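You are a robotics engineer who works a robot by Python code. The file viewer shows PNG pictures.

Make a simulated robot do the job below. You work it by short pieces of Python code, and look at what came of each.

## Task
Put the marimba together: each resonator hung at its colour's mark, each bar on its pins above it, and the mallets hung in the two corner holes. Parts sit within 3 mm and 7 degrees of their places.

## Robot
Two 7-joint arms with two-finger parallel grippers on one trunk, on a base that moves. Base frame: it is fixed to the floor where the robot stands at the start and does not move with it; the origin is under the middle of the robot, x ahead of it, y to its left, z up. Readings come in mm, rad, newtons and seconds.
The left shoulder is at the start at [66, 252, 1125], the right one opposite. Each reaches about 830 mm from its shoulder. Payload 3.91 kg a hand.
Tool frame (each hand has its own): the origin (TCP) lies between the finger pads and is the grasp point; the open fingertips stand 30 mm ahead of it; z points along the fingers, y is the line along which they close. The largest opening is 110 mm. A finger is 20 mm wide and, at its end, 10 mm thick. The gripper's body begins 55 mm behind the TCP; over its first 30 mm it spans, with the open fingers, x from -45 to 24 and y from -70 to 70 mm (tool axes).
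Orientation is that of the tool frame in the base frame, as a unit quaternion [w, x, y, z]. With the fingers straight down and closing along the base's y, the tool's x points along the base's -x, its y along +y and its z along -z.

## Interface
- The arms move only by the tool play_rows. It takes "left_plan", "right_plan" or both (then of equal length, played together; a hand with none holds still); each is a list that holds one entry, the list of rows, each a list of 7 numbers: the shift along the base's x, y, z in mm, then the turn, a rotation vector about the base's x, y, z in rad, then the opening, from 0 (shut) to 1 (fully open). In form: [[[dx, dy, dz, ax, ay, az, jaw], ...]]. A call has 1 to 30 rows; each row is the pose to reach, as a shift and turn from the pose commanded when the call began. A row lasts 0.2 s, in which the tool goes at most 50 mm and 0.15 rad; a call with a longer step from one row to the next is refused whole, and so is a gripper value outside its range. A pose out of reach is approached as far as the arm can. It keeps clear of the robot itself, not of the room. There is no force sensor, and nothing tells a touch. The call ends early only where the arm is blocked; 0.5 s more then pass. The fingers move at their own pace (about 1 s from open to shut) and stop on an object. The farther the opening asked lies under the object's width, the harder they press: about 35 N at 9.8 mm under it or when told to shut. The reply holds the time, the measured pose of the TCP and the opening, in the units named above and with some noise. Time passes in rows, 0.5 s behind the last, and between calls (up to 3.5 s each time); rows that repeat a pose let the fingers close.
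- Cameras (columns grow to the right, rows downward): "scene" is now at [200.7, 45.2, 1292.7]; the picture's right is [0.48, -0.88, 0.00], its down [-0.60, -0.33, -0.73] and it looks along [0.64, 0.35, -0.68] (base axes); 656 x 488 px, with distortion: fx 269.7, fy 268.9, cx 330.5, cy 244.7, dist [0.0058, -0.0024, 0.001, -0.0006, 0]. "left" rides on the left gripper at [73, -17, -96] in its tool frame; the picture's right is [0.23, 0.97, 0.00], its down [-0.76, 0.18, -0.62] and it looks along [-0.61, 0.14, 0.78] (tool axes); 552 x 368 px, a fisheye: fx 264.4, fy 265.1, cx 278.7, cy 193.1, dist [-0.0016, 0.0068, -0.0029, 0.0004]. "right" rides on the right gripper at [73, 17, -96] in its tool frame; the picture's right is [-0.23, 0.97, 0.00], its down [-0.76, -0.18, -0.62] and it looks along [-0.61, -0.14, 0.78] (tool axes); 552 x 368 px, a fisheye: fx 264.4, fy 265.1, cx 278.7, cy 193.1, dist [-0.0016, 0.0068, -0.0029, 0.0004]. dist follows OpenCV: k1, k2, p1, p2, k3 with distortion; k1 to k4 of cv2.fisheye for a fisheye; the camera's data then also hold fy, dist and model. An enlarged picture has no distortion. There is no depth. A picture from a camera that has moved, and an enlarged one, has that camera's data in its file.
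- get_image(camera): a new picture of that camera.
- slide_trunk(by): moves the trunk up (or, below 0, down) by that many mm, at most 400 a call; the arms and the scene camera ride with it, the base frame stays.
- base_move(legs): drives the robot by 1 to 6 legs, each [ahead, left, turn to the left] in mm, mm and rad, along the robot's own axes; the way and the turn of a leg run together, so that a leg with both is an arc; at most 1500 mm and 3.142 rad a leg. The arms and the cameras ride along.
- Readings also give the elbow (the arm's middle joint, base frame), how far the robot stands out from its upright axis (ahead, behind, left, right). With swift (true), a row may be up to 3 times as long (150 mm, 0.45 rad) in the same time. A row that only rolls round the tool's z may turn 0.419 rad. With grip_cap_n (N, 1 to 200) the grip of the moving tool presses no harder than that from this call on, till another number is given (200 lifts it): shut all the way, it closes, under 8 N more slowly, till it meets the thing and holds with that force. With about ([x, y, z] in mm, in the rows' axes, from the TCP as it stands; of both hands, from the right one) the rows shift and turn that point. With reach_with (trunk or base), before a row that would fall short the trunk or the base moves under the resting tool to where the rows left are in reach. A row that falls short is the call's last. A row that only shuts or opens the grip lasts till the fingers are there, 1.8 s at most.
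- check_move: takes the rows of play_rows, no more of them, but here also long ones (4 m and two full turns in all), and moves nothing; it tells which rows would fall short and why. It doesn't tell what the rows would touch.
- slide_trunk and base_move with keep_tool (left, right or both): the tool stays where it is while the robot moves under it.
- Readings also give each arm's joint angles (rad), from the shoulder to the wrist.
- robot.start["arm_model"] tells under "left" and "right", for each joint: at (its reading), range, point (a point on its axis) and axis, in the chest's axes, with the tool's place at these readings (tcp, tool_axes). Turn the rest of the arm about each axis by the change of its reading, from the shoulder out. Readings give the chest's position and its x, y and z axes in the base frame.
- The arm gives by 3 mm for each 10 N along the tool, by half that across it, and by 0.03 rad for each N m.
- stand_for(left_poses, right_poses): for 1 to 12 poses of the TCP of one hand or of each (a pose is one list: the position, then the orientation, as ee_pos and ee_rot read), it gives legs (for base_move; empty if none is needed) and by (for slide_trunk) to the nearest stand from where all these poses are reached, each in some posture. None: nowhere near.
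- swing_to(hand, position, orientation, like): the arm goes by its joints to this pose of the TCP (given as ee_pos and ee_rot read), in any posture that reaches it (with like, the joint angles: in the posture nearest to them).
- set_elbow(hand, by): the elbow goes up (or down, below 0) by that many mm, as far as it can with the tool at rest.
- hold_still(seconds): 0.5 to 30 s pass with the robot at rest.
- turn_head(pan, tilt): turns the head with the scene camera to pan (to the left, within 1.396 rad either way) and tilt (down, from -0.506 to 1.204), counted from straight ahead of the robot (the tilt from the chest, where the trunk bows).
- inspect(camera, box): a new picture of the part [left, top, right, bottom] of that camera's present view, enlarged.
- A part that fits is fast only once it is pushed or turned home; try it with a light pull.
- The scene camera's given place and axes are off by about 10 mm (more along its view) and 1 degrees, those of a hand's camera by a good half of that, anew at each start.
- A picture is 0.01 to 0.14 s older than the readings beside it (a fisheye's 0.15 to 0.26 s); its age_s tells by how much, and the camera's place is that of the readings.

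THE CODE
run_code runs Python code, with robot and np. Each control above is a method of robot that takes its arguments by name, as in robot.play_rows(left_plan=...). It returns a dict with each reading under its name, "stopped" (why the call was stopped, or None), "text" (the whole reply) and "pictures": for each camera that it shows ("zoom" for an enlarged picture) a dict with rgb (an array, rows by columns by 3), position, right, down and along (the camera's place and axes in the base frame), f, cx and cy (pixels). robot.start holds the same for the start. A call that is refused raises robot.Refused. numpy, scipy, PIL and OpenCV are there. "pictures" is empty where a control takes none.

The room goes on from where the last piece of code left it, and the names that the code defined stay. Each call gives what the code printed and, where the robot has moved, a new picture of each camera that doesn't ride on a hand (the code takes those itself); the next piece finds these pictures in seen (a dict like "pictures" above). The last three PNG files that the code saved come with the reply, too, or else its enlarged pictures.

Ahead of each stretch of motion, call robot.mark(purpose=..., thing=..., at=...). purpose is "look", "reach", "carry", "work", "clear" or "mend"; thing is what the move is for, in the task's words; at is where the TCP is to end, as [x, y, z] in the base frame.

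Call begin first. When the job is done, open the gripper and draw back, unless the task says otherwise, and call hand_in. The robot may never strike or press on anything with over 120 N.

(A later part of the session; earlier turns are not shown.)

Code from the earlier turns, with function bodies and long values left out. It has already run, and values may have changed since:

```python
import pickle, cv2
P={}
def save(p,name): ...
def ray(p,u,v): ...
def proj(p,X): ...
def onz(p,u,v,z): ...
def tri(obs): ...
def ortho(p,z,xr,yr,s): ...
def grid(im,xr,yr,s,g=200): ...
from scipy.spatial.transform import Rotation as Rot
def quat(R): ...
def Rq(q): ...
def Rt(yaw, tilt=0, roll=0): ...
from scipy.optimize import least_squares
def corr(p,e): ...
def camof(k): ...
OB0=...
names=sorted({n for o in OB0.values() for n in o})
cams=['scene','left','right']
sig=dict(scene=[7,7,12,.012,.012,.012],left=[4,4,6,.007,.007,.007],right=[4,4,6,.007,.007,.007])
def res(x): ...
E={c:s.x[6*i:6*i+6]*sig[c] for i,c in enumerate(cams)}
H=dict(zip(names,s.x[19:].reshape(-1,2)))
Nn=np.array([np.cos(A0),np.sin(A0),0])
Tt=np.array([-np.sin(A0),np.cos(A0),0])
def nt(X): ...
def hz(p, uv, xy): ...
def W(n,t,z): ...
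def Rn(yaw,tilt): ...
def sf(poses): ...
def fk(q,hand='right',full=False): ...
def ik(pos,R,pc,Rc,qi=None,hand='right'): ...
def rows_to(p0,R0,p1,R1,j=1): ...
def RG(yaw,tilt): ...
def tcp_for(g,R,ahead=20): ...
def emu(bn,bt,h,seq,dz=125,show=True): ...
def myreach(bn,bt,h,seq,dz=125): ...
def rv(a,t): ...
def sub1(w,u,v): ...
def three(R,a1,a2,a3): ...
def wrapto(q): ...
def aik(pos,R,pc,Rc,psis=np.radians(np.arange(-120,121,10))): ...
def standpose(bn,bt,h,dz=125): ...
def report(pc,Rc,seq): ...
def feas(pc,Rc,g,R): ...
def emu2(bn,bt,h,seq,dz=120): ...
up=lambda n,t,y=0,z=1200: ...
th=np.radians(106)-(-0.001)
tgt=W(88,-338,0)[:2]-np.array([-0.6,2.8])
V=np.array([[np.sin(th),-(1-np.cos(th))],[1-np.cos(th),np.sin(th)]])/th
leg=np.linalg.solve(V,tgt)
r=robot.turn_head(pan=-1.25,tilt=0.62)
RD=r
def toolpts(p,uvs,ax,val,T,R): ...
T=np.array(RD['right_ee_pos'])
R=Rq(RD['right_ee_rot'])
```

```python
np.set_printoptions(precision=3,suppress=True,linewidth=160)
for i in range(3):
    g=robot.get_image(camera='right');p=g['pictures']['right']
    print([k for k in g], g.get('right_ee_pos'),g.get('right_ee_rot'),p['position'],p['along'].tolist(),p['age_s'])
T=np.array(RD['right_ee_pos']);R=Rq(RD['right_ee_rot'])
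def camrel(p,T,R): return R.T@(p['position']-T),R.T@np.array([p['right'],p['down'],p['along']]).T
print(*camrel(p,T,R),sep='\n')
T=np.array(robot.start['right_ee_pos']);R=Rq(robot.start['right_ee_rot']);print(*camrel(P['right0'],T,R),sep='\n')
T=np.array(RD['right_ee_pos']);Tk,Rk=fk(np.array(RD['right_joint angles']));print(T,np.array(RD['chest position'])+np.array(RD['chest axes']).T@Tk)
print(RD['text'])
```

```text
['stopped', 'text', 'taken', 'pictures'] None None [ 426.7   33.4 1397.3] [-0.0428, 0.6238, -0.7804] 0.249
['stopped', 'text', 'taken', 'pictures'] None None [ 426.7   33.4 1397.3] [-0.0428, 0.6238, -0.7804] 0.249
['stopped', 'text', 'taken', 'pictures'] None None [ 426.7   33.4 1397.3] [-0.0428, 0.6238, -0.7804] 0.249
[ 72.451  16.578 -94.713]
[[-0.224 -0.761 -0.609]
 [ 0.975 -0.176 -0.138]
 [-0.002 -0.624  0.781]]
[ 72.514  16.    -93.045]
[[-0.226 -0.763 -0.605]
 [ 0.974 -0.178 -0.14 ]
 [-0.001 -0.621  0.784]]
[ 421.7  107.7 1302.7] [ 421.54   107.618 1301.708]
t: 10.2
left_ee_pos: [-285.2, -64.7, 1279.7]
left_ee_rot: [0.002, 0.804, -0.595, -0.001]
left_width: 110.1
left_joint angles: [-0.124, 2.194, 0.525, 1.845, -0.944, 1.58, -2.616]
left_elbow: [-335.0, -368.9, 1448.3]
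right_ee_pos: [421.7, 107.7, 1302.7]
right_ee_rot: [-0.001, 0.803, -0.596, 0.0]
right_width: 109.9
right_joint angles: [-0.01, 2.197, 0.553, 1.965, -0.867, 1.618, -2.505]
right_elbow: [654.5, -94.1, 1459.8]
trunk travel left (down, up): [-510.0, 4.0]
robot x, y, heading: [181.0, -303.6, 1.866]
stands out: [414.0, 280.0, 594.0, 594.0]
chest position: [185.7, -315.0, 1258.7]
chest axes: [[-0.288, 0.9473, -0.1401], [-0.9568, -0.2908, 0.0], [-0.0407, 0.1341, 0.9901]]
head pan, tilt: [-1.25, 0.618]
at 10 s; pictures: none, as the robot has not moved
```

```python
np.set_printoptions(precision=1,suppress=True,linewidth=160)
print(nt(onz(corr(P['r2z'],E['right']),316,398,1071)),nt(onz(P['r2z'],316,398,1071)))
def chest(r): 
    U,_,Vt=np.linalg.svd(np.array(r['chest axes']).T);return np.array(r['chest position']),U@Vt
pc,Rc=chest(RD)
Rh=RG(0,20);ph=tcp_for(W(668,-39,1150),Rh)
d,o=aik(ph,Rh,pc,Rc,np.radians(np.arange(0,91,10)))
for x in o:
    if x[1][1]>np.pi/2 and x[1][5]>0: print(x[0],np.round(x[1],2).tolist(),nt(x[2]),round(x[3],2))
qa=np.array(RD['right_joint angles'])
qb=[x for x in o if x[1][1]>np.pi/2 and x[1][5]>0 and x[0]==50][0][1]
for s in np.linspace(0,1,9):
    T,RT,pts,axs=fk(qa+(qb-qa)*s,full=True);print(nt(pc+Rc@T),nt(pc+Rc@pts[3]),nt(Rc@RT[:,2]))
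```

```text
[ 666.5  -45.7 1071. ] [ 675.9  -46.2 1071. ]
30 [0.1, 2.53, -0.49, 2.0, -1.11, 0.91, 1.72] [ 545.2 -290.3 1519.2] 0.03
40 [0.18, 2.4, -0.44, 2.0, -1.24, 1.05, 1.79] [ 576.2 -309.5 1494.6] 0.16
50 [0.27, 2.28, -0.4, 2.0, -1.35, 1.19, 1.84] [ 604.5 -324.5 1464.3] 0.29
60 [0.35, 2.14, -0.37, 2.0, -1.44, 1.34, 1.87] [ 629.  -334.8 1429.2] 0.42
70 [0.46, 2.01, -0.36, 2.0, -1.53, 1.49, 1.88] [ 649.  -340.  1390.4] 0.51
80 [0.6, 1.88, -0.39, 2.0, -1.61, 1.65, 1.88] [ 664.1 -340.1 1349. ] 0.36
90 [0.86, 1.75, -0.54, 2.0, -1.7, 1.8, 1.87] [ 673.6 -335.  1306.4] 0.21
[ 434.9  -12.7 1301.7] [ 602.8 -269.7 1457.5] [ 0.  0. -1.]
[ 458.8   -3.7 1283.3] [ 602.7 -275.  1459.1] [ 0.  0. -1.]
[ 485.     2.1 1265.3] [ 602.8 -280.7 1460.6] [ 0.1  0.  -1. ]
[ 513.     4.5 1247.7] [ 603.  -286.9 1461.8] [ 0.1  0.  -1. ]
[ 542.2    3.2 1230.7] [ 603.2 -293.6 1462.7] [ 0.2  0.  -1. ]
[ 572.2   -1.8 1214.3] [ 603.5 -300.7 1463.5] [ 0.2  0.  -1. ]
[ 602.4  -10.6 1198.6] [ 603.8 -308.2 1464. ] [ 0.3  0.  -1. ]
[ 632.2  -23.  1183.4] [ 604.1 -316.1 1464.3] [ 0.3  0.  -1. ]
[ 661.2  -38.9 1168.8] [ 604.4 -324.5 1464.3] [ 0.3 -0.  -0.9]
at 10 s; pictures: none, as the robot has not moved
```

```python
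robot.mark(purpose='reach',thing='red resonator',at=list(map(float,ph)))
RD=robot.swing_to(hand='right',position=list(map(float,ph)),orientation=quat(Rh),like=list(map(float,qb)))
Tc,RcT=ph.copy(),Rh.copy()
def state(r=None):
    r=r or RD;T=np.array(r['right_ee_pos']);R=Rq(r['right_ee_rot'])
    print('t',r['t'],'stop',r['stopped'],'tcp',nt(T),'err',nt(T-Tc),'rot err deg',np.round(nt(np.degrees(Rot.from_matrix(R@RcT.T).as_rotvec())),2).tolist(),'w',r['right_width'],'elbow',nt(r['right_elbow']),'q',r['right_joint angles'],'chest',r['chest position'],{k:r[k] for k in r if k in('cut short','fell short')})
state()
META={}
def snap(k,box=None):
    P[k]=(robot.get_image(camera='right')['pictures']['right'] if box is None else robot.inspect(camera='right',box=box)['pictures']['zoom'])
    META[k]=dict(Tc=Tc.copy(),Rc=RcT.copy(),T=np.array(RD['right_ee_pos']),R=Rq(RD['right_ee_rot']),w=RD['right_width'],q=RD['right_joint angles'],t=RD['t'])
    return P[k]
snap('r3');snap('r3w',[0,0,552,368]);snap('r3z',[130,20,430,290])
save(P['r3'],'a.png');save(P['r3w'],'b.png');save(P['r3z'],'c.png')
```

```text
t 16.3 stop None tcp [ 660.9  -38.7 1169. ] err [-0.2  0.3  0.2] rot err deg [-0.0, 0.11, -0.0] w 109.9 elbow [ 603.4 -322.1 1465.3] q [0.267, 2.279, -0.401, 2.002, -1.34, 1.189, 1.836] chest [185.6, -314.5, 1258.4] {}
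at 16 s; pictures: scene, a.png, b.png, c.png
```

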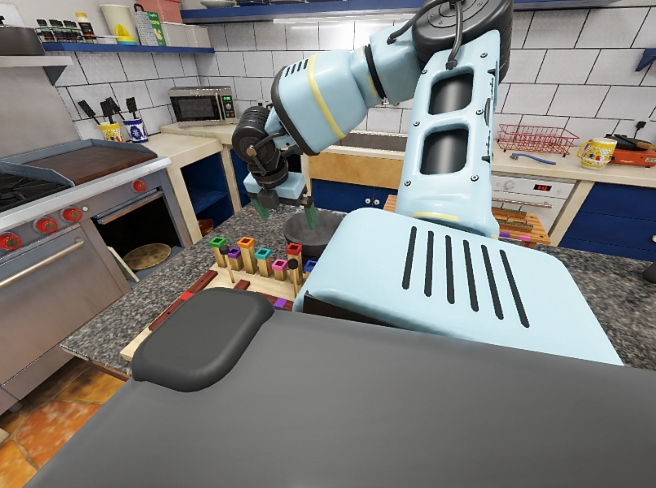

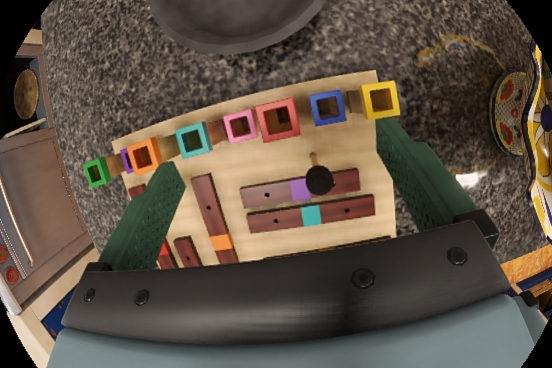

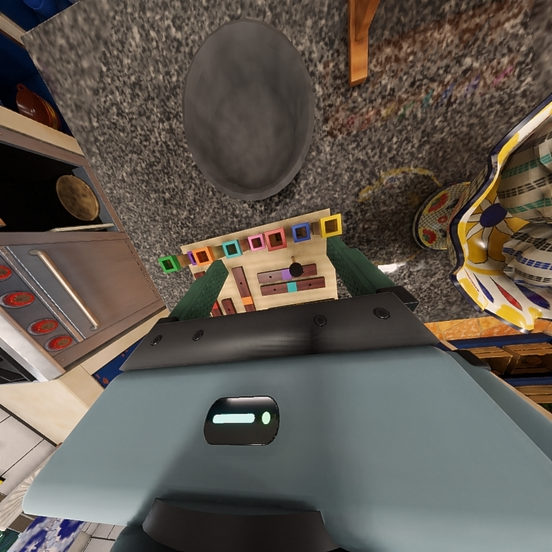

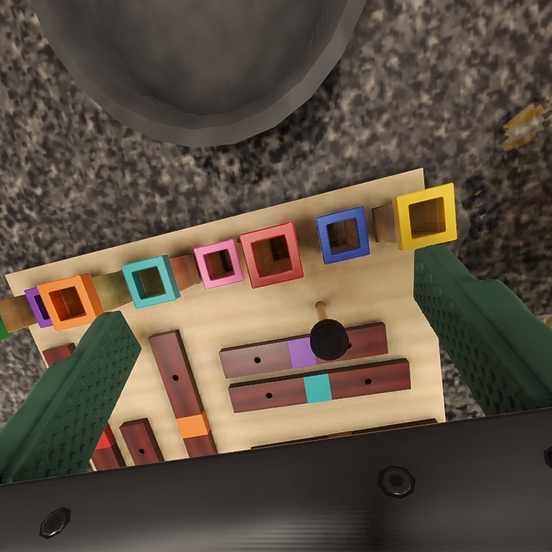

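```python
snap('r3fl',[130,140,210,220]);snap('r3fr',[355,95,445,185]);snap('r3a',[210,70,350,200]);snap('r3b',[75,110,220,210]);snap('r3c',[290,60,420,190])
for k in ['r3fl','r3fr','r3a','r3b','r3c']: print(k,P[k]['f'],P[k]['cx'],P[k]['cy'])
save(np.hstack([P['r3fl']['rgb'],P['r3fr']['rgb']]),'a.png');save(np.hstack([P[k]['rgb'] for k in ['r3b','r3a','r3c']]),'b.png')
print(*camrel(P['r3'],Tc,RcT),sep='\n')
```

```text
r3fl 1474.8 944.2 359.9
r3fr 1166.6 -346.8 558.4
r3a 941.5 270.2 505.7
r3b 700.6 710.3 392.3
r3c 900.7 -38.7 558.7
[ 72.6  16.  -94.3]
[[-0.2 -0.8 -0.6]
 [ 1.  -0.2 -0.1]
 [-0.  -0.6  0.8]]
at 16 s; pictures: a.png, b.png
```

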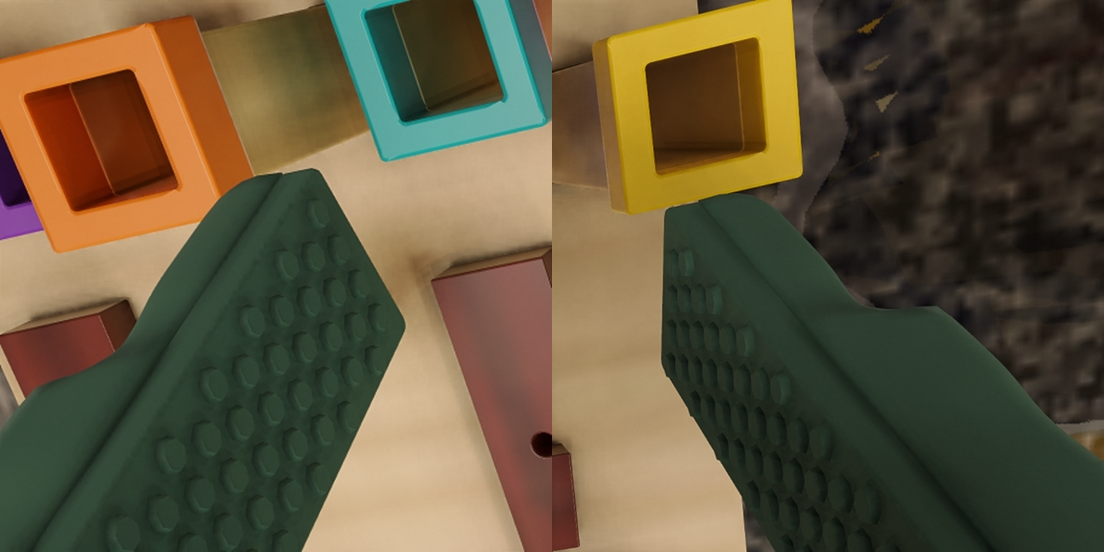

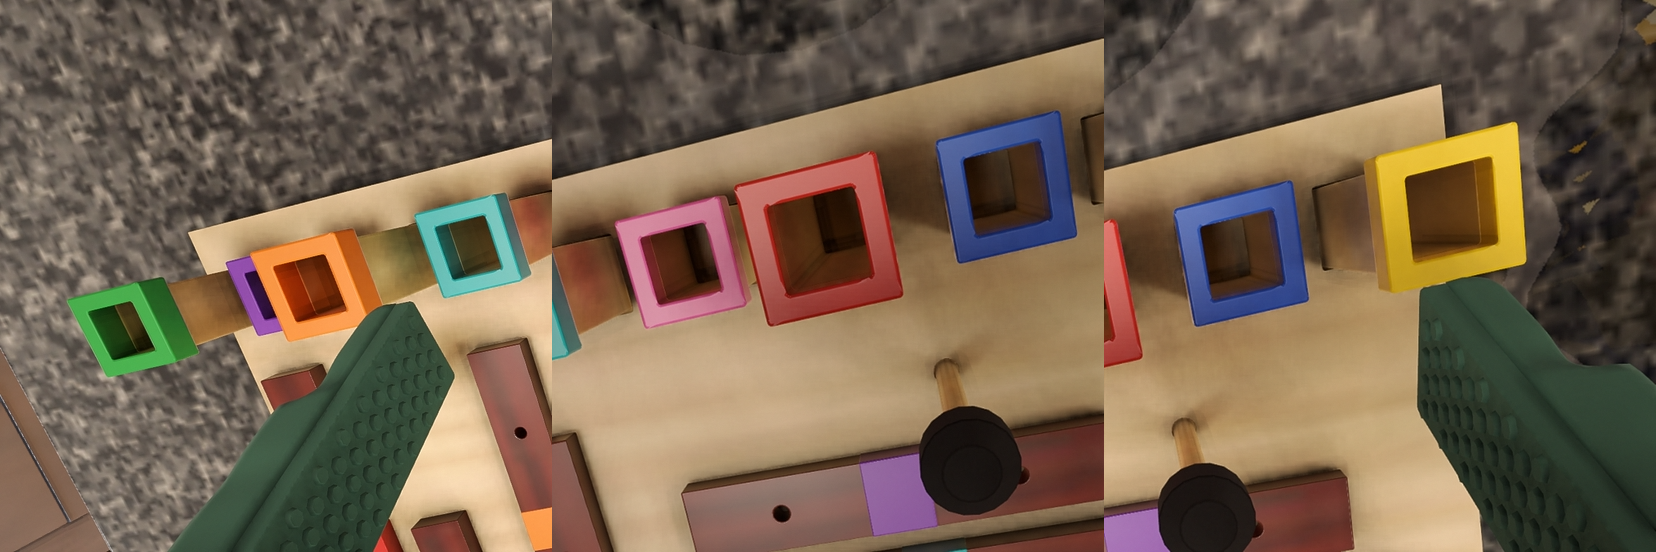

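```python
COL=['red','orange','yellow','green','teal','blue','purple','pink']
def cr(c,pts): return {f'{c}_{k}':p for k,p in zip(['FL','FR','NR','NL'],pts)}
OB={k:dict(v) for k,v in OB0.items()}
OB['r3a']={**cr('red',[(184,186),(323,152),(351,295),(219,326)]),**cr('blue',[(384,139),(507,110),(525,236),(406,264)]),**cr('pink',[(62,219),(166,196),(191,306),(94,329)]),'purpleL':(230,513)}
OB['r3b']={**cr('teal',[(415,213),(494,194),(524,277),(448,298)]),**cr('orange',[(249,247),(333,229),(367,322),(288,341)]),**cr('green',[(67,299),(138,280),(176,360),(108,377)]),'orangeF':(520,433)}
OB['r3c']=cr('yellow',[(272,157),(412,122),(422,263),(291,292)])
OB['r3z']=dict(purpleL=(257,360),tealL=(269,396),tealR=(368,381),orangeF=(175,378),pinkF=(141,451))
OB['z2d']={**dict(redF=(69,413),orangeF=(268,361),purpleL=(406,317),purpleR=(536,281),tealL=(416,360),tealR=(566,317),yellowL=(443,456),yellowR=(621,393),blueR=(614,459)),**cr('red',[(404,90),(451,84),(459,103),(410,113)]),**cr('yellow',[(539,80),(581,74),(591,93),(548,103)]),**cr('green',[(32,212),(93,200),(90,226),(23,240)])}
OB['z2e']=dict(redF=(111,173),redN=(79,320),pinkF=(167,244),pinkN=(153,361),orangeF=(268,132),orangeN=(264,257),greenL=(275,368),greenR=(443,300),blueL=(411,257),blueR=(538,209),yellowL=(404,207),yellowR=(544,158),tealL=(383,132),tealR=(501,98),purpleL=(375,98),purpleR=(477,70))
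OB['z3a']=dict(redN=(167,99),redF=(279,89),pinkN=(146,146),pinkF=(230,136),orangeN=(235,203),orangeF=(359,189),greenL=(150,223),greenR=(226,364),blueL=(264,332),yellowL=(318,325),tealL=(406,302),tealR=(534,470),purpleL=(451,293),purpleR=(571,436))
OB['r2z']=dict(purpleR=(385,331),purpleL=(411,393),tealR=(403,309),tealL=(429,391),yellowR=(447,285),yellowL=(467,371),blueR=(480,295),blueL=(492,369),greenR=(517,349),greenL=(524,410),orangeF=(434,435),orangeN=(486,425))
OB['z1b'].update({**cr('red',[(195,63),(293,45),(302,89),(198,109)]),**cr('pink',[(97,240),(193,219),(198,266),(95,289)]),**cr('yellow',[(477,52),(561,38),(580,78),(491,95)])})
OB['z1c'].update({**cr('orange',[(364,69),(464,50),(459,94),(345,116)]),**cr('green',[(71,172),(181,150),(163,202),(33,229)]),**cr('teal',[(533,98),(624,80),(620,123),(525,143)])})
def grp(k): return tuple(np.round(P[k]['position'],1))
def stand0(k): return k in ('left0','right0','rz','lz','lz1','lz2','rz1','rw','lw','r1w','s0','s1','s2') or k[:2] in('z0','z1','z2')
# island axes are the working coordinates from here on
M_=np.array([Nn,Tt,[0,0,1.]])
def isl(p):
    q=dict(p)
    for k in('position','right','down','along'): q[k]=M_@np.array(p[k],float)
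    return q
def rz(a): return np.array([[np.cos(a),-np.sin(a),0],[np.sin(a),np.cos(a),0],[0,0,1.]])
class Par:
    def __init__(s): s.v={};s.pri={}
    def add(s,k,v,sig=None,mu=None):
        if k not in s.v: s.v[k]=np.atleast_1d(np.array(v,float))
        if sig is not None: s.pri[k]=(np.atleast_1d(np.array(v if mu is None else mu,float)),np.array(sig,float))
    def solve(s,fun,free,**kw):
        free=[k for k in free if k in s.v];ix=np.cumsum([0]+[len(s.v[k]) for k in free])
        def f(x):
            for i,k in enumerate(free): s.v[k]=x[ix[i]:ix[i+1]].copy()
            return np.r_[fun(s.v),np.concatenate([(s.v[k]-s.pri[k][0])/s.pri[k][1] for k in free if k in s.pri]+[[]])]
        r=least_squares(f,np.concatenate([s.v[k] for k in free]),x_scale='jac',**kw);f(r.x)
        try: sd=np.sqrt(np.diag(np.linalg.pinv(r.jac.T@r.jac)));s.sd={k:sd[ix[i]:ix[i+1]] for i,k in enumerate(free)}
        except Exception: pass
        return r
G=Par()
for c in cams: G.add('E'+c,np.zeros(6),sig[c])
G.add('odo',np.zeros(3),[4,4,.006])
def addgrp(k): G.add(('g',grp(k)),np.zeros(6),[1,1,1,.002,.002,.002])
def cam(k,v=None):
    v=v or G.v;q=isl(corr(P[k],v['E'+camof(k)]+v.get(('g',grp(k)),0)))
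    if stand0(k):
        Rz=rz(v['odo'][2]);q['position']=Rz@q['position']+[*v['odo'][:2],0]
        for a in('right','down','along'): q[a]=Rz@q[a]
    return q
RT_=dict(green=188,purple=143,orange=97,teal=52,pink=6,red=-39,blue=-85,yellow=-130)
for i,c in enumerate(COL):
    G.add('R'+c,[668,RT_[c],1071-8.7*i,0.02],[30,30,30,.05])
    a,b=[nt([*H[n],0])[:2] for n in names if n.startswith(c)]
    if c in('red','orange','pink'): d=a-b   # F - N
    else: d=a-b   # L - R
    G.add('B'+c,[*(a+b)/2,np.arctan2(d[1],d[0]),np.linalg.norm(d)])
G.add('zb',971);G.add('col',31)
SG=dict(FL=(1,1),FR=(1,-1),NR=(-1,-1),NL=(-1,1))
def point(n,v):
    if '_' in n:
        c,k=n.split('_');r=v['R'+c];return r[:3]+rz(r[3])@[SG[k][0]*v['col'][0]/2,SG[k][1]*v['col'][0]/2,0]
    b=v['B'+n[:-1]];s=1 if n[-1] in 'FL' else -1
    return np.array([b[0]+s*b[3]/2*np.cos(b[2]),b[1]+s*b[3]/2*np.sin(b[2]),v['zb'][0]])
for k in OB: addgrp(k)
def fpts(v):
    return np.concatenate([(proj(cam(k,v),[point(n,v) for n in o])-np.array(list(o.values()))).ravel()/0.8 for k,o in OB.items()])
r=G.solve(fpts,list(G.v),loss='soft_l1')
for k,o in OB.items():
    e=proj(cam(k),[point(n,G.v) for n in o])-np.array(list(o.values()));print(k,np.round(np.sqrt((e**2).mean()),2),np.round(np.abs(e).max(),1),end=' | ')
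print()
def showG(keys):
    for k in keys: print(k,np.round(G.v[k],4).tolist(),'+-',np.round(G.sd.get(k,0),4).tolist())
showG(G.v)
```

```text
z0b 0.32 0.5 | z0c 0.31 0.7 | lz2 0.32 0.6 | lz1 0.54 0.9 | rz1 3.72 12.5 | z1b 1.28 3.3 | z1c 2.81 10.4 | r3a 1.13 3.2 | r3b 1.27 4.4 | r3c 1.14 3.0 | r3z 0.48 1.3 | z2d 1.94 7.3 | z2e 0.33 0.9 | z3a 0.43 1.1 | r2z 2.99 8.8 | 
Escene [16.8398, -5.8487, -4.7722, 0.0099, 0.0006, -0.0006] +- [2.0391, 3.6134, 3.1226, 0.0023, 0.0034, 0.0028]
Eleft [0.7964, 3.472, 3.8794, -0.0107, -0.0019, -0.0132] +- [2.5956, 3.5049, 3.9671, 0.0046, 0.004, 0.0045]
Eright [3.9281, 7.5788, 5.442, 0.0122, 0.0104, -0.0064] +- [1.9289, 3.2939, 4.0356, 0.0062, 0.0033, 0.0038]
odo [-2.1045, -0.828, -0.0034] +- [2.4395, 2.5224, 0.0027]
Rred [680.0762, -40.2297, 1062.9542, 0.0277] +- [1.97, 1.7762, 4.5115, 0.0061]
Bred [528.5622, 193.6774, 0.0321, 115.7685] +- [1.699, 1.847, 0.0051, 0.6615]
Rorange [677.8953, 100.3201, 1053.3445, 0.0363] +- [1.9458, 1.9143, 4.5024, 0.0077]
Borange [526.9046, 84.4693, 0.0234, 111.3199] +- [1.5348, 1.6294, 0.0048, 0.5809]
Ryellow [682.388, -133.8519, 1045.3136, 0.0211] +- [2.0428, 1.7856, 4.5562, 0.0064]
Byellow [474.5752, -63.704, 1.591, 105.7526] +- [1.4976, 1.48, 0.0058, 0.5542]
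Rgreen [675.7024, 193.728, 1034.5451, 0.0442] +- [2.0028, 2.0805, 4.5267, 0.0075]
Bgreen [394.2372, 22.605, 1.5955, 100.4404] +- [1.4284, 1.5333, 0.0052, 0.5348]
Rteal [678.8647, 53.186, 1026.2334, 0.0476] +- [1.8689, 1.8376, 4.5404, 0.0085]
Bteal [547.116, -49.4749, 1.5562, 96.0178] +- [1.5619, 1.5342, 0.0063, 0.4906]
Rblue [681.7991, -86.9258, 1019.5259, 0.0196] +- [1.9216, 1.773, 4.7972, 0.007]
Bblue [434.2733, -56.596, 1.5869, 90.5814] +- [1.4713, 1.4781, 0.0065, 0.5519]
Rpurple [668.0, 143.0, 1018.8, 0.02] +- [30.0, 30.0, 30.0, 0.05]
Bpurple [585.7899, -41.1607, 1.564, 86.079] +- [1.6121, 1.5805, 0.0071, 0.4404]
Rpink [679.8886, 6.5641, 1000.2911, 0.0284] +- [1.823, 1.7884, 4.5903, 0.0076]
Bpink [465.811, 145.0272, 0.0448, 81.2392] +- [1.5476, 1.7094, 0.0057, 0.4887]
zb [959.1813] +- [4.599]
col [31.5846] +- [0.1527]
('g', (np.float64(200.7), np.float64(45.2), np.float64(1292.7))) [0.2244, -0.0866, 0.7397, 0.0008, -0.0003, -0.0001] +- [0.8976, 0.8421, 1.1586, 0.0018, 0.0016, 0.0015]
('g', (np.float64(289.7), np.float64(364.2), np.float64(1255.8))) [0.0489, 0.1661, 0.0909, -0.0005, -0.0002, -0.0005] +- [0.9838, 1.011, 1.0, 0.0021, 0.002, 0.0021]
('g', (np.float64(250.8), np.float64(-332.1), np.float64(1276.6))) [-0.7748, 0.3434, 0.1008, 0.0014, -0.0001, 0.0015] +- [1.3366, 1.0403, 0.9697, 0.0026, 0.0019, 0.0026]
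('g', (np.float64(220.8), np.float64(-10.2), np.float64(1313.0))) [-0.5326, -0.3332, -2.055, 0.001, 0.0011, 0.0] +- [0.9457, 0.9234, 1.3467, 0.0018, 0.0019, 0.0016]
('g', (np.float64(685.3), np.float64(139.3), np.float64(1282.2))) [0.7771, 0.3087, -1.5425, -0.0003, -0.0, -0.003] +- [1.3726, 1.0485, 1.8088, 0.002, 0.0019, 0.0036]
('g', (np.float64(118.6), np.float64(-10.3), np.float64(1454.6))) [0.1184, 0.3459, -0.2933, -0.0009, -0.0014, -0.0006] +- [0.8773, 0.916, 0.9377, 0.0017, 0.0017, 0.0014]
('g', (np.float64(156.7), np.float64(-186.7), np.float64(1454.8))) [0.2754, -0.0161, 0.6674, -0.0005, 0.0004, 0.0007] +- [1.0038, 0.9012, 1.1767, 0.0018, 0.0019, 0.0019]
('g', (np.float64(426.7), np.float64(33.4), np.float64(1397.3))) [0.1768, -0.4347, 1.6189, -0.0004, 0.0007, 0.0001] +- [0.9807, 1.0845, 2.1676, 0.002, 0.0021, 0.002]
at 16 s; pictures: none, as the robot has not moved
```

```python
for k in ['rz1','r2z','z1c','z2d','r3b','r3a']:
    o=OB[k];e=proj(cam(k),[point(n,G.v) for n in o])-np.array(list(o.values()));print(k,{n:np.round(x,1).tolist() for n,x in zip(o,e)})
def overlay(k,pts=(),segs=(),sc=2,crop=None,c=None,col=(0,255,255)):
    im=cv2.resize(P[k]['rgb'],None,fx=sc,fy=sc,interpolation=cv2.INTER_CUBIC);c=c or cam(k)
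    T=lambda X:tuple(np.clip(np.round(((proj(c,X)[0]+.5)*sc-.5)*8),-1e6,1e6).astype(int).tolist())
    for X in pts: cv2.circle(im,T(X),12,col,-1,cv2.LINE_AA,3)
    for a,b in segs: cv2.line(im,T(a),T(b),col,1,cv2.LINE_AA,3)
    if crop: im=im[crop[1]*sc:crop[3]*sc,crop[0]*sc:crop[2]*sc]
    return im
allp=lambda:[point(n,G.v) for n in names]+[point(c+'_'+k,G.v) for c in COL for k in SG]
save(overlay('r2z',allp(),sc=3,crop=(230,220,552,520)),'a.png');save(overlay('rz1',allp(),sc=3,crop=(270,250,552,552)),'b.png');save(overlay('z1c',allp()),'c.png')
```

```text
rz1 {'greenR': [-12.5, 2.2], 'greenL': [4.8, 0.5], 'blueR': [-5.2, -0.4], 'blueL': [3.3, -0.8], 'yellowR': [-1.9, 0.5], 'yellowL': [2.2, 0.6], 'tealR': [-4.2, -0.5], 'tealL': [3.6, -0.1], 'purpleR': [-3.6, -1.6], 'purpleL': [-0.3, -0.1]}
r2z {'purpleR': [1.9, 3.7], 'purpleL': [-1.0, -0.4], 'tealR': [3.8, 8.8], 'tealL': [0.8, -5.0], 'yellowR': [1.0, 3.5], 'yellowL': [2.5, -0.4], 'blueR': [-1.5, -0.6], 'blueL': [0.6, -4.1], 'greenR': [-3.2, -0.8], 'greenL': [-0.7, 0.3], 'orangeF': [-4.5, 1.1], 'orangeN': [-2.4, -1.1]}
z1c {'orangeF': [-0.2, 1.8], 'orange_FL': [0.6, -0.3], 'orange_FR': [-0.2, -0.6], 'orange_NR': [-9.1, 0.3], 'orange_NL': [-0.3, -0.0], 'green_FL': [0.0, 0.6], 'green_FR': [1.5, -0.7], 'green_NR': [-10.4, 0.2], 'green_NL': [0.7, -0.8], 'teal_FL': [1.2, 0.6], 'teal_FR': [-0.1, -0.8], 'teal_NR': [0.1, -0.3], 'teal_NL': [0.6, 1.1]}
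z2d {'redF': [-0.1, -0.9], 'orangeF': [0.4, -1.0], 'purpleL': [0.3, -0.5], 'purpleR': [-0.1, -0.7], 'tealL': [0.0, -0.2], 'tealR': [0.4, -0.6], 'yellowL': [0.1, -0.4], 'yellowR': [0.1, 0.1], 'blueR': [0.0, -0.3], 'red_FL': [1.3, 1.7], 'red_FR': [-0.0, -2.6], 'red_NR': [-1.8, 2.8], 'red_NL': [-0.2, 3.9], 'yellow_FL': [0.6, 1.3], 'yellow_FR': [-0.2, -2.2], 'yellow_NR': [-0.0, 1.5], 'yellow_NL': [0.5, 1.7], 'green_FL': [1.0, -0.1], 'green_FR': [-2.9, -2.1], 'green_NR': [-7.3, 3.6], 'green_NL': [0.1, 4.9]}
r3b {'teal_FL': [-0.4, 1.4], 'teal_FR': [0.5, -1.8], 'teal_NR': [-0.7, 0.9], 'teal_NL': [-2.2, -0.2], 'orange_FL': [0.2, 4.4], 'orange_FR': [-0.2, 0.2], 'orange_NR': [2.3, -1.5], 'orange_NL': [0.1, -0.7], 'green_FL': [-0.2, 0.7], 'green_FR': [-0.7, 0.2], 'green_NR': [0.9, -0.6], 'green_NL': [0.1, -0.1], 'orangeF': [0.0, -0.2]}
r3a {'red_FL': [-0.4, -0.1], 'red_FR': [0.5, -1.7], 'red_NR': [2.3, 0.3], 'red_NL': [-0.2, 0.5], 'blue_FL': [-0.2, 0.9], 'blue_FR': [0.3, -0.3], 'blue_NR': [0.0, 0.3], 'blue_NL': [-0.1, -0.8], 'pink_FL': [0.2, 3.1], 'pink_FR': [0.1, -0.3], 'pink_NR': [3.2, -0.9], 'pink_NL': [-0.7, -0.0], 'purpleL': [-0.9, 0.4]}
at 16 s; pictures: a.png, b.png, c.png
```

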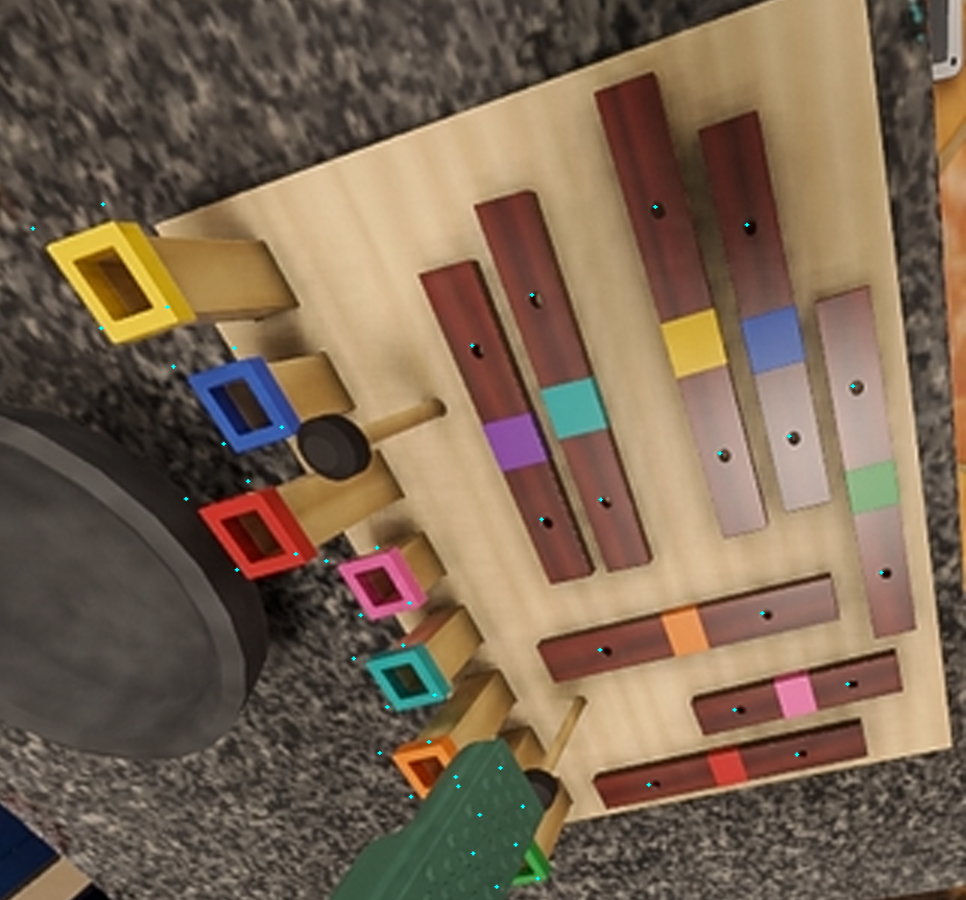

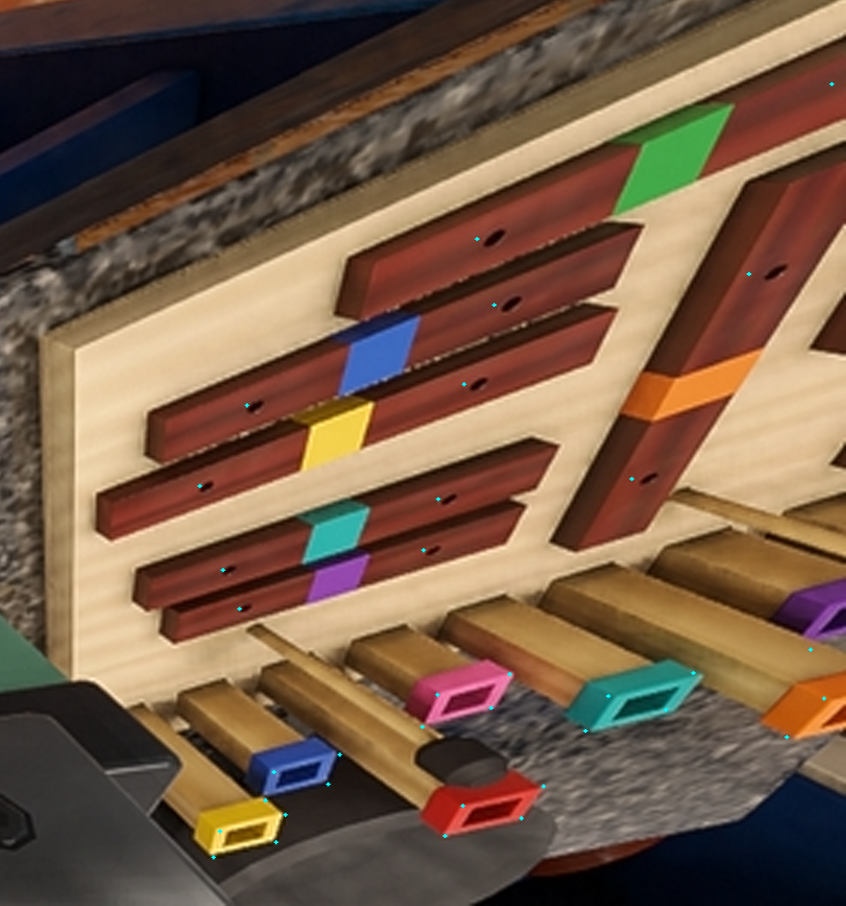

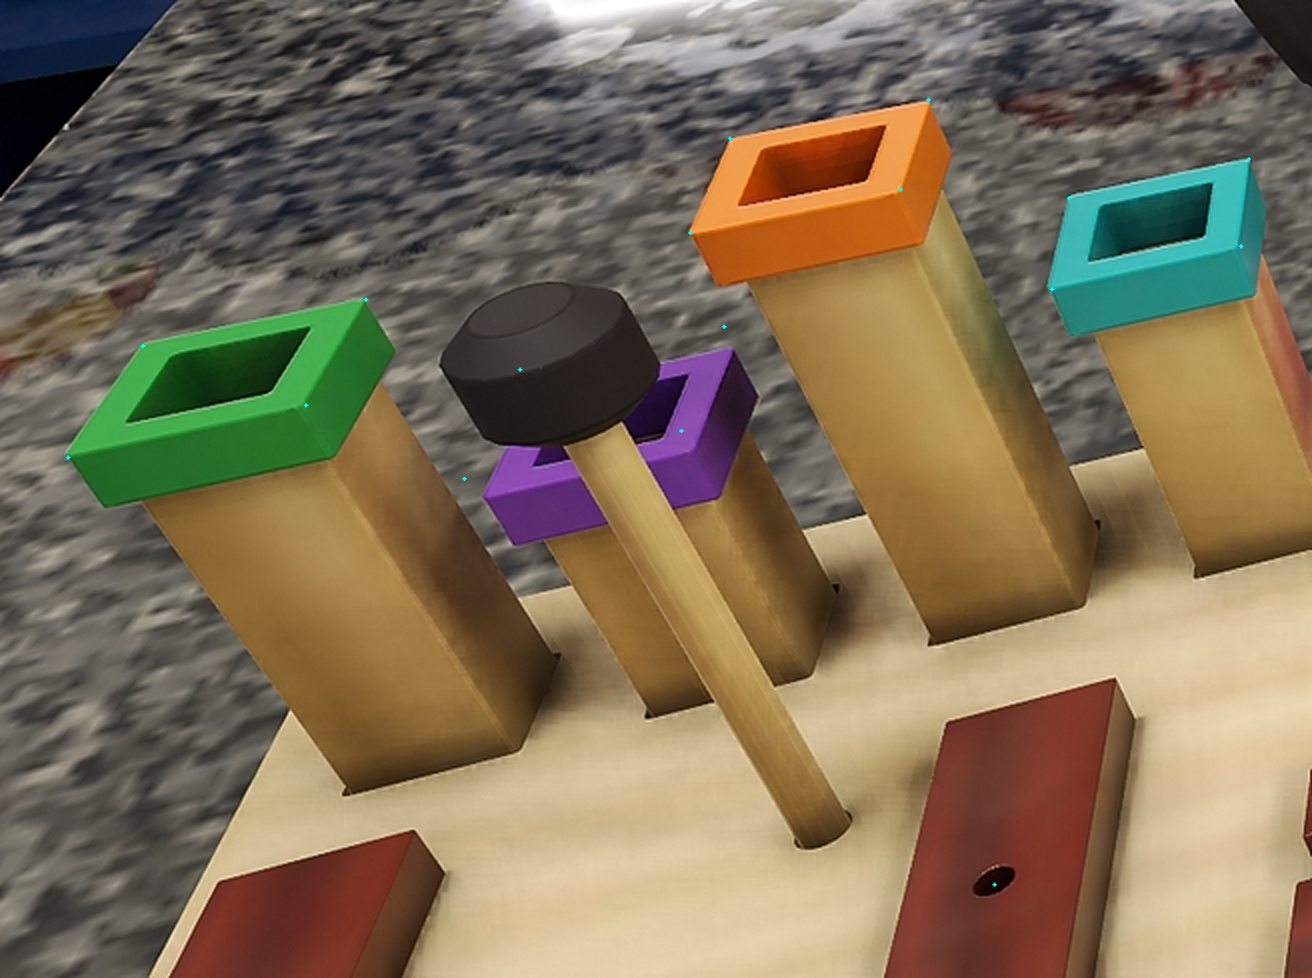

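```python
for e in [np.zeros(6),G.v['Eright']]:
    a=corr(P['r3fl'],e);b=corr(P['r3fr'],e)
    print(toolpts(a,[(318,169),(406,326),(320,213),(170,455),(120,535)],1,-55,Tc,RcT));print(toolpts(b,[(113,209),(110,368),(135,263),(228,388),(268,438)],1,55,Tc,RcT))
print(Tc@M_.T,M_@RcT)
g=robot.get_image(camera='right');print(g['text'],np.abs(g['pictures']['right']['rgb'].astype(int)-P['r3']['rgb']).mean(),g['pictures']['right']['position'],P['r3']['position'],P['r3a']['position'],P['r3a']['age_s'])
save(np.hstack([cv2.resize(P[k]['rgb'],None,fx=1.5,fy=1.5,interpolation=cv2.INTER_CUBIC) for k in ['r3fl','r3fr']]),'a.png')
```

```text
[[ 17.2 -55.   20.6]
 [ -0.7 -55.   20. ]
 [ 14.6 -55.   17.2]
 [ 15.  -55.  -15.3]
 [ 15.1 -55.  -23.4]]
[[ 10.1  55.   33.5]
 [-11.1  55.   33.9]
 [  7.1  55.   25.6]
 [  7.   55.   -0.9]
 [  7.3  55.   -9.8]]
[[  5.3 -55.   26.3]
 [-13.7 -55.   26.3]
 [  2.5 -55.   22.9]
 [  2.7 -55.  -11.3]
 [  2.8 -55.  -19.9]]
[[  6.9  55.   23. ]
 [-12.2  55.   22.9]
 [  4.   55.   15.8]
 [  3.4  55.   -8.1]
 [  3.5  55.  -16.2]]
[ 661.2  -39.  1168.8] [[ 0.9  0.   0.3]
 [ 0.  -1.  -0. ]
 [ 0.3  0.  -0.9]]
taken 1.9324869381432472 [ 685.3  139.3 1282.2] [ 685.3  139.3 1282.2] [ 685.3  139.3 1282.2] 0.251
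at 16 s; pictures: a.png
```

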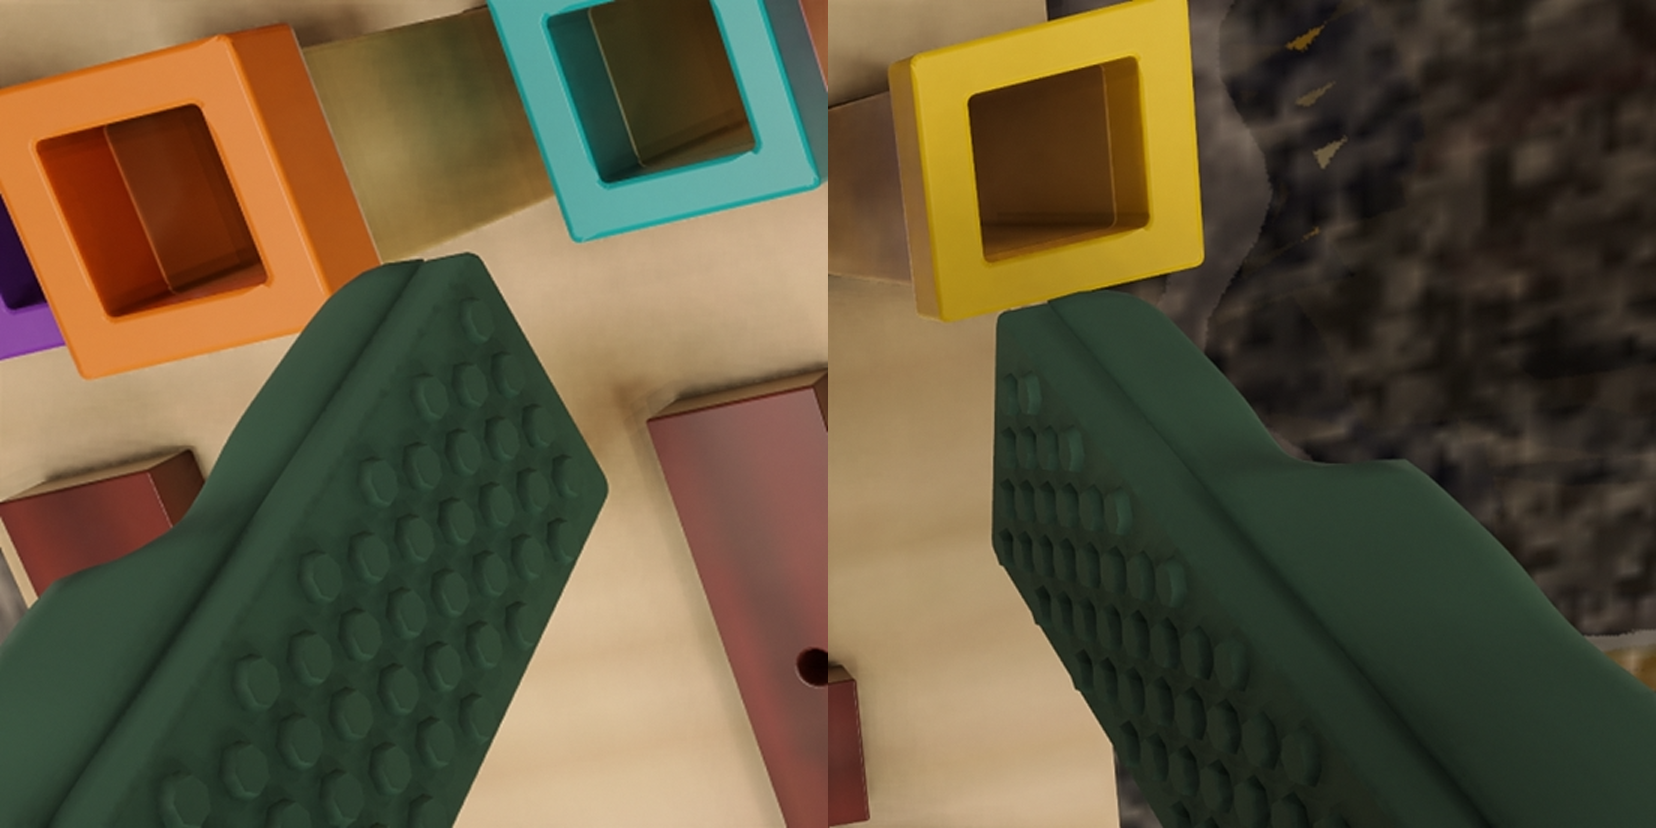

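```python
from scipy.ndimage import map_coordinates, gaussian_filter
def orth(R): U,_,Vt=np.linalg.svd(R);return U@Vt
Npos=np.array([72.5,16.2,-94.2]);Nrot=orth(camrel(P['r3'],Tc,RcT)[1]+camrel(P['r3'],META['r3']['T'],META['r3']['R'])[1]+camrel(P['right0'],np.array(robot.start['right_ee_pos']),Rq(robot.start['right_ee_rot']))[1]+camrel(P['r2'],np.array([421.2,108,1302.7]),Rq([-0.0015,0.803,-0.596,0]))[1])
def handeye(v=None):
    e=(v or G.v)['Eright'];return Npos+Nrot@e[:3],Nrot@Rot.from_rotvec(e[3:]).as_matrix()
def toolcam(k,v=None):
    q=dict(P[k]);p,R=handeye(v);q['position']=p;q['right'],q['down'],q['along']=R.T;return q
def toolpose(k,v=None):
    c=cam(k,v);Rw=np.array([c['right'],c['down'],c['along']]).T;p,R=handeye(v);RT=Rw@R.T;return c['position']-RT@p,RT
def rect(a,b,z=0,n=None,c=(0,0),m=.12,step=3):
    # sample points and tangents on a rectangle; n fixes the counts
    na,nb=n;sa=np.linspace(-.5+m,.5-m,na);sb=np.linspace(-.5+m,.5-m,nb);X=[];D=[]
    for s in(1,-1):
        X+=[np.c_[sa*a+c[0],np.full(na,s*b/2+c[1]),np.full(na,z)],np.c_[np.full(nb,s*a/2+c[0]),sb*b+c[1],np.full(nb,z)]];D+=[np.tile([1.,0,0],(na,1)),np.tile([0,1.,0],(nb,1))]
    return np.vstack(X),np.vstack(D)
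def circ(c,r,n=12):
    a=np.arange(n)*2*np.pi/n;return np.array(c)+r*np.c_[np.cos(a),np.sin(a),0*a],np.c_[-np.sin(a),np.cos(a),0*a]
def seg(a,b,n):
    a=np.array(a,float);b=np.array(b,float);return a+np.linspace(.1,.9,n)[:,None]*(b-a),np.tile((b-a)/np.linalg.norm(b-a),(n,1))
def cat(L): return np.vstack([x[0] for x in L]),np.vstack([x[1] for x in L])
G.add('cin',19.5);G.add('ch',12);G.add('bw',26.5);G.add('bh',14);G.add('hr',3);G.add('band',23.5);G.add('tw',26)
for i,c in enumerate(COL): G.add('L'+c,G.v['B'+c][3]/0.552)
def loc_res(c,v): return cat([rect(v['col'][0],v['col'][0],0,(6,6)),rect(v['cin'][0],v['cin'][0],0,(5,5))])
def loc_bar(c,v):
    d=v['B'+c][3]/2;w=v['bw'][0];b=v['band'][0]/2
    return cat([rect(v['L'+c][0],w,0,(16,3),m=.06),circ([d,0,0],v['hr'][0]),circ([-d,0,0],v['hr'][0]),seg([b,-w/2,0],[b,w/2,0],4),seg([-b,-w/2,0],[-b,w/2,0],4)])
def pose_of(o,v):
    if o[0]=='R': r=v[o];return r[:3],rz(r[3])
    if o[0]=='B': b=v[o];return np.array([b[0],b[1],v['zb'][0]]),rz(b[2])
def local_of(o,v): return loc_res(o[1:],v) if o[0]=='R' else loc_bar(o[1:],v)
def world_of(o,v):
    p,R=pose_of(o,v);X,D=local_of(o,v);return X@R.T+p,D@R.T
def boxes_of(o,v):
    p,R=pose_of(o,v)
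    if o[0]=='R': a=v['col'][0]/2;t=v['tw'][0]/2;return [(p,R,[-a,-a,-v['ch'][0]],[a,a,0]),(p,R,[-t,-t,-(125-8.7*COL.index(o[1:]))],[t,t,0])]
    l=v['L'+o[1:]][0]/2;w=v['bw'][0]/2;return [(p,R,[-l,-w,-v['bh'][0]],[l,w,0])]
def gripboxes(T,R,w):
    h=w/2;return [(T,R,[-12,h-1,-1],[12,h+12,32]),(T,R,[-12,-h-12,-1],[12,-h+1,32]),(T,R,[-14,h-1,-60],[14,h+18,3]),(T,R,[-14,-h-18,-60],[14,-h+1,3]),(T,R,[-45,-72,-130],[26,72,-52])]
def hidden(o,X,boxes,grow=0):
    h=np.zeros(len(X),bool);d=X-o;L=np.linalg.norm(d,axis=1)
    for p,R,lo,hi in boxes:
        ol=R.T@(o-p);dl=d@R;dl[np.abs(dl)<1e-9]=1e-9
        t1=(np.array(lo)-grow-ol)/dl;t2=(np.array(hi)+grow-ol)/dl
        tn=np.minimum(t1,t2).max(1);tf=np.maximum(t1,t2).min(1)
        h|=(tn<tf)&(tf>0)&(tn<1-(2.5+3*grow)/L)
    return h
SM={}
def search(k,c,X,D,ok,rad,thr=5):
    if k not in SM or SM[k][0] is not P[k]['rgb']: SM[k]=(P[k]['rgb'],[gaussian_filter(P[k]['rgb'][...,i].astype('f4'),.7) for i in range(3)])
    im=SM[k][1];uv=proj(c,X);t=proj(c,X+.2*D)-uv;t/=np.linalg.norm(t,axis=1)[:,None]+1e-9;nn=np.c_[-t[:,1],t[:,0]]
    Hh,Ww=im[0].shape;ok=ok&(uv[:,0]>rad+2)&(uv[:,0]<Ww-rad-3)&(uv[:,1]>rad+2)&(uv[:,1]<Hh-rad-3)&((X-c['position'])@c['along']>20)
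    ix=np.where(ok)[0]
    if len(ix)==0: return ix,uv[ix],nn[ix]
    s=np.arange(-rad-.5,rad+.51,.25);g=0
    for ch in im:
        pr=sum(map_coordinates(ch,[uv[ix,1,None]+nn[ix,1,None]*s+t[ix,1,None]*a,uv[ix,0,None]+nn[ix,0,None]*s+t[ix,0,None]*a],order=1) for a in(-.8,0,.8))/3
        g=g+((pr[:,4:]-pr[:,:-4]))**2
    g=np.sqrt(g);s=s[2:-2];j=np.argmax(g*np.exp(-.5*(s/(1.3*rad))**2),1);good=(j>0)&(j<len(s)-1)&(g[np.arange(len(ix)),j]>thr)
    off=np.zeros(len(ix))
    for i in np.where(good)[0]:
        a=max(j[i]-5,0);w=np.clip(g[i,a:j[i]+6]-.6*g[i,j[i]],0,None);off[i]=w@s[a:j[i]+6]/w.sum()
    return ix[good],(uv[ix]+nn[ix]*off[:,None])[good],nn[ix][good]
MAL=[np.array([620.,-64,1068]),np.array([618.,121,1068])]
def malboxes(): return [b for m_ in MAL for b in[(m_,np.eye(3),[-17,-17,-24],[17,17,4]),(m_,np.eye(3),[-8,-8,-120],[8,8,0])]]
EM={}
def measure(k,objs,rad,extra=()):
    c=cam(k);bx=[b for o in objs for b in boxes_of(o,G.v)]+list(extra)
    if camof(k)=='right': bx+=gripboxes(*toolpose(k),META.get(k,{}).get('w',110))
    EM[k]={}
    for o in objs:
        X,D=world_of(o,G.v);m_=search(k,c,X,D,~hidden(c['position'],X,bx,.3),rad)
        if len(m_[0])>=5: EM[k][o]=m_
def fedges(v,keys,s=.6):
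    Wd={};out=[]
    for k in keys:
        if not EM[k]: continue
        for o in EM[k]:
            if o not in Wd: Wd[o]=world_of(o,v)[0]
        X=np.vstack([Wd[o][m_[0]] for o,m_ in EM[k].items()]);uv=np.vstack([m_[1] for m_ in EM[k].values()]);nn=np.vstack([m_[2] for m_ in EM[k].values()])
        out.append(((proj(cam(k,v),X)-uv)*nn).sum(1)/s)
    return np.concatenate(out)
G.add('fin',[9.7,55.3,30],[.6,.4,.4]);G.add('bump',[6.5,6.5,27,23,8.5])
FL=[(318,169),(406,326),(320,213),(288,265),(253,321),(214,385),(170,455),(122,535)];FR=[(113,209),(110,368),(135,263),(163,299),(194,341),(228,388),(268,438),(315,497)]
def ffing(v):
    a,y,z=v['fin'];b=v['bump'];out=[]
    for k,s,obs,i in[('r3fl',-1,FL,0),('r3fr',1,FR,1)]:
        X=[[a,s*y,z],[-a,s*y,z]]+[[b[i],s*55,b[2+i]-b[4]*j] for j in range(6)]
        out.append((proj(toolcam(k,v),X)-obs).ravel()/1.5)
    return np.concatenate(out)
OB['r2z']=dict(purpleR=(389,336.5),purpleL=(412,394),tealR=(408.5,319.5),tealL=(431.5,387),yellowR=(449,290),yellowL=(471.5,371.5),blueR=(480,295.3),blueL=(494.5,365.5),greenR=(515,348.7),greenL=(525,411),orangeF=(432,436.7),orangeN=(485.5,424.5),redF=(448.5,481.3),redN=(497.3,471),yellow_FR=(246,302),red_FR=(296.5,390),blue_FR=(293,345),teal_FR=(352,444))
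OB['rz1']=dict(greenR=(434.3,329),blueR=(354.5,385.3),blueL=(440.3,351),yellowR=(338.5,412),yellowL=(429,378),tealR=(346,439.7),tealL=(419,416),purpleR=(351.7,452.5),purpleL=(413.7,433),orangeN=(528.3,340.7),orangeF=(485.7,409.5))
for n in['orange_NR','green_NR']: OB['z1c'].pop(n,0)
OB['z2d']={n:u for n,u in OB['z2d'].items() if '_' not in n}
r=G.solve(lambda v:np.r_[fpts(v),ffing(v)],list(G.v),loss='soft_l1')
for k,o in OB.items():
    e=proj(cam(k),[point(n,G.v) for n in o])-np.array(list(o.values()));print(k,np.round(np.sqrt((e**2).mean()),2),np.round(np.abs(e).max(),1),end=' | ')
print(ffing(G.v)*1.5);showG(['Escene','Eright','odo','Rred','zb','fin','bump','col']);print(handeye()[0])
```

```text
code28:35: RuntimeWarning: invalid value encountered in sqrt
  try: sd=np.sqrt(np.diag(np.linalg.pinv(r.jac.T@r.jac)));s.sd={k:sd[ix[i]:ix[i+1]] for i,k in enumerate(free)}
z0b 0.33 0.6 | z0c 0.27 0.6 | lz2 0.28 0.5 | lz1 0.51 0.9 | rz1 0.29 0.6 | z1b 1.28 3.5 | z1c 0.66 1.3 | r3a 1.06 3.2 | r3b 1.15 3.8 | r3c 1.18 3.1 | r3z 0.4 0.9 | z2d 0.25 0.5 | z2e 0.29 0.7 | z3a 0.34 0.9 | r2z 0.65 3.5 | [-0.4 -1.   1.3  0.5 -1.5  0.4 -0.8 -0.2 -0.5  0.6  0.  -0.3  1.   0.2  0.6 -0.4  0.9  1.3  0.3 -1.4 -0.4 -0.5 -0.7  0.  -0.6 -1.   0.5 -1.7  0.5  1.1 -0.4
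  2.7]
Escene [20.065, -3.7613, -3.1202, 0.0079, -0.0021, 0.0002] +- [1.6617, 1.7256, 1.6548, 0.0022, 0.0027, 0.0022]
Eright [3.1096, 0.7251, 7.4935, 0.0015, 0.0036, -0.0077] +- [0.3862, 0.4526, 1.3322, 0.0024, 0.0024, 0.0016]
odo [0.1761, 0.3674, -0.0004] +- [1.8382, 1.9352, 0.0023]
Rred [683.3296, -38.6626, 1057.0949, 0.0294] +- [1.0681, 1.0791, 1.6047, 0.0057]
zb [955.0379] +- [1.7996]
fin [9.5137, 54.7666, 29.9448] +- [0.1454, 0.5226, 0.4027]
bump [6.5885, 6.4106, 26.6737, 23.6164, 8.3292] +- [0.5434, 0.9094, 1.0429, 1.5586, 0.0403]
col [31.6296] +- [0.134]
[ 66.7  18.  -88.8]
at 16 s; pictures: none, as the robot has not moved
```

```python
G.v['Rpurple']=(G.v['Rgreen']+G.v['Rorange'])/2;G.v['Rpurple'][2]=G.v['Rred'][2]-6*9
for c in COL: G.add('R'+c,G.v['R'+c],[10,10,10,.05])
snap('r3d',[200,150,390,250])
KB=['z0a','z0b','z0c','z1b','z1c','z1f','z2d','z2e','z3a','z4r','r3a','r3b','r3c','r3d','r3z','r2z','rz1','lz2','r3fl','r3fr']
OBJ=['R'+c for c in COL]+['B'+c for c in COL]
for k in KB: addgrp(k)
MAL=[np.array([624.,-64,1066]),np.array([621.,122,1066])]
free=[k for k in G.v if k not in('ch','bh','tw')]
for rad in[5,3,2.5]:
    for k in KB: measure(k,OBJ if k!='z4r' else OBJ[:8],rad*(1.6 if P[k]['f']>1000 and k[0]=='r' else 1),malboxes())
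    r=G.solve(lambda v:np.r_[fedges(v,KB,1.),ffing(v)],free,loss='cauchy',max_nfev=12)
for k in KB: e=fedges(G.v,[k],1);print(k,len(e),np.round(np.median(np.abs(e)),2),end=' | ')
print();showG(free);print(handeye()[0])
def drawfit(k,objs,sc=2,crop=None):
    return overlay(k,[X for o in objs for X in world_of(o,G.v)[0]],sc=sc,crop=crop)
save(drawfit('r3z',OBJ),'a.png');save(drawfit('z2d',OBJ),'b.png')
```

```text
z0a 122 0.56 | z0b 33 1.16 | z0c 60 0.9 | z1b 52 0.58 | z1c 46 0.65 | z1f 187 0.96 | z2d 134 0.65 | z2e 131 1.33 | z3a 154 0.85 | z4r 57 0.61 | Traceback (most recent call last):
  File "code32", line 13, in <module>
    for k in KB: e=fedges(G.v,[k],1);print(k,len(e),np.round(np.median(np.abs(e)),2),end=' | ')
                   ~~~~~~^^^^^^^^^^^
  File "code31", line 82, in fedges
    return np.concatenate(out)
           ~~~~~~~~~~~~~~^^^^^
ValueError: need at least one array to concatenate
at 16 s; pictures: 117_zoom.png
```

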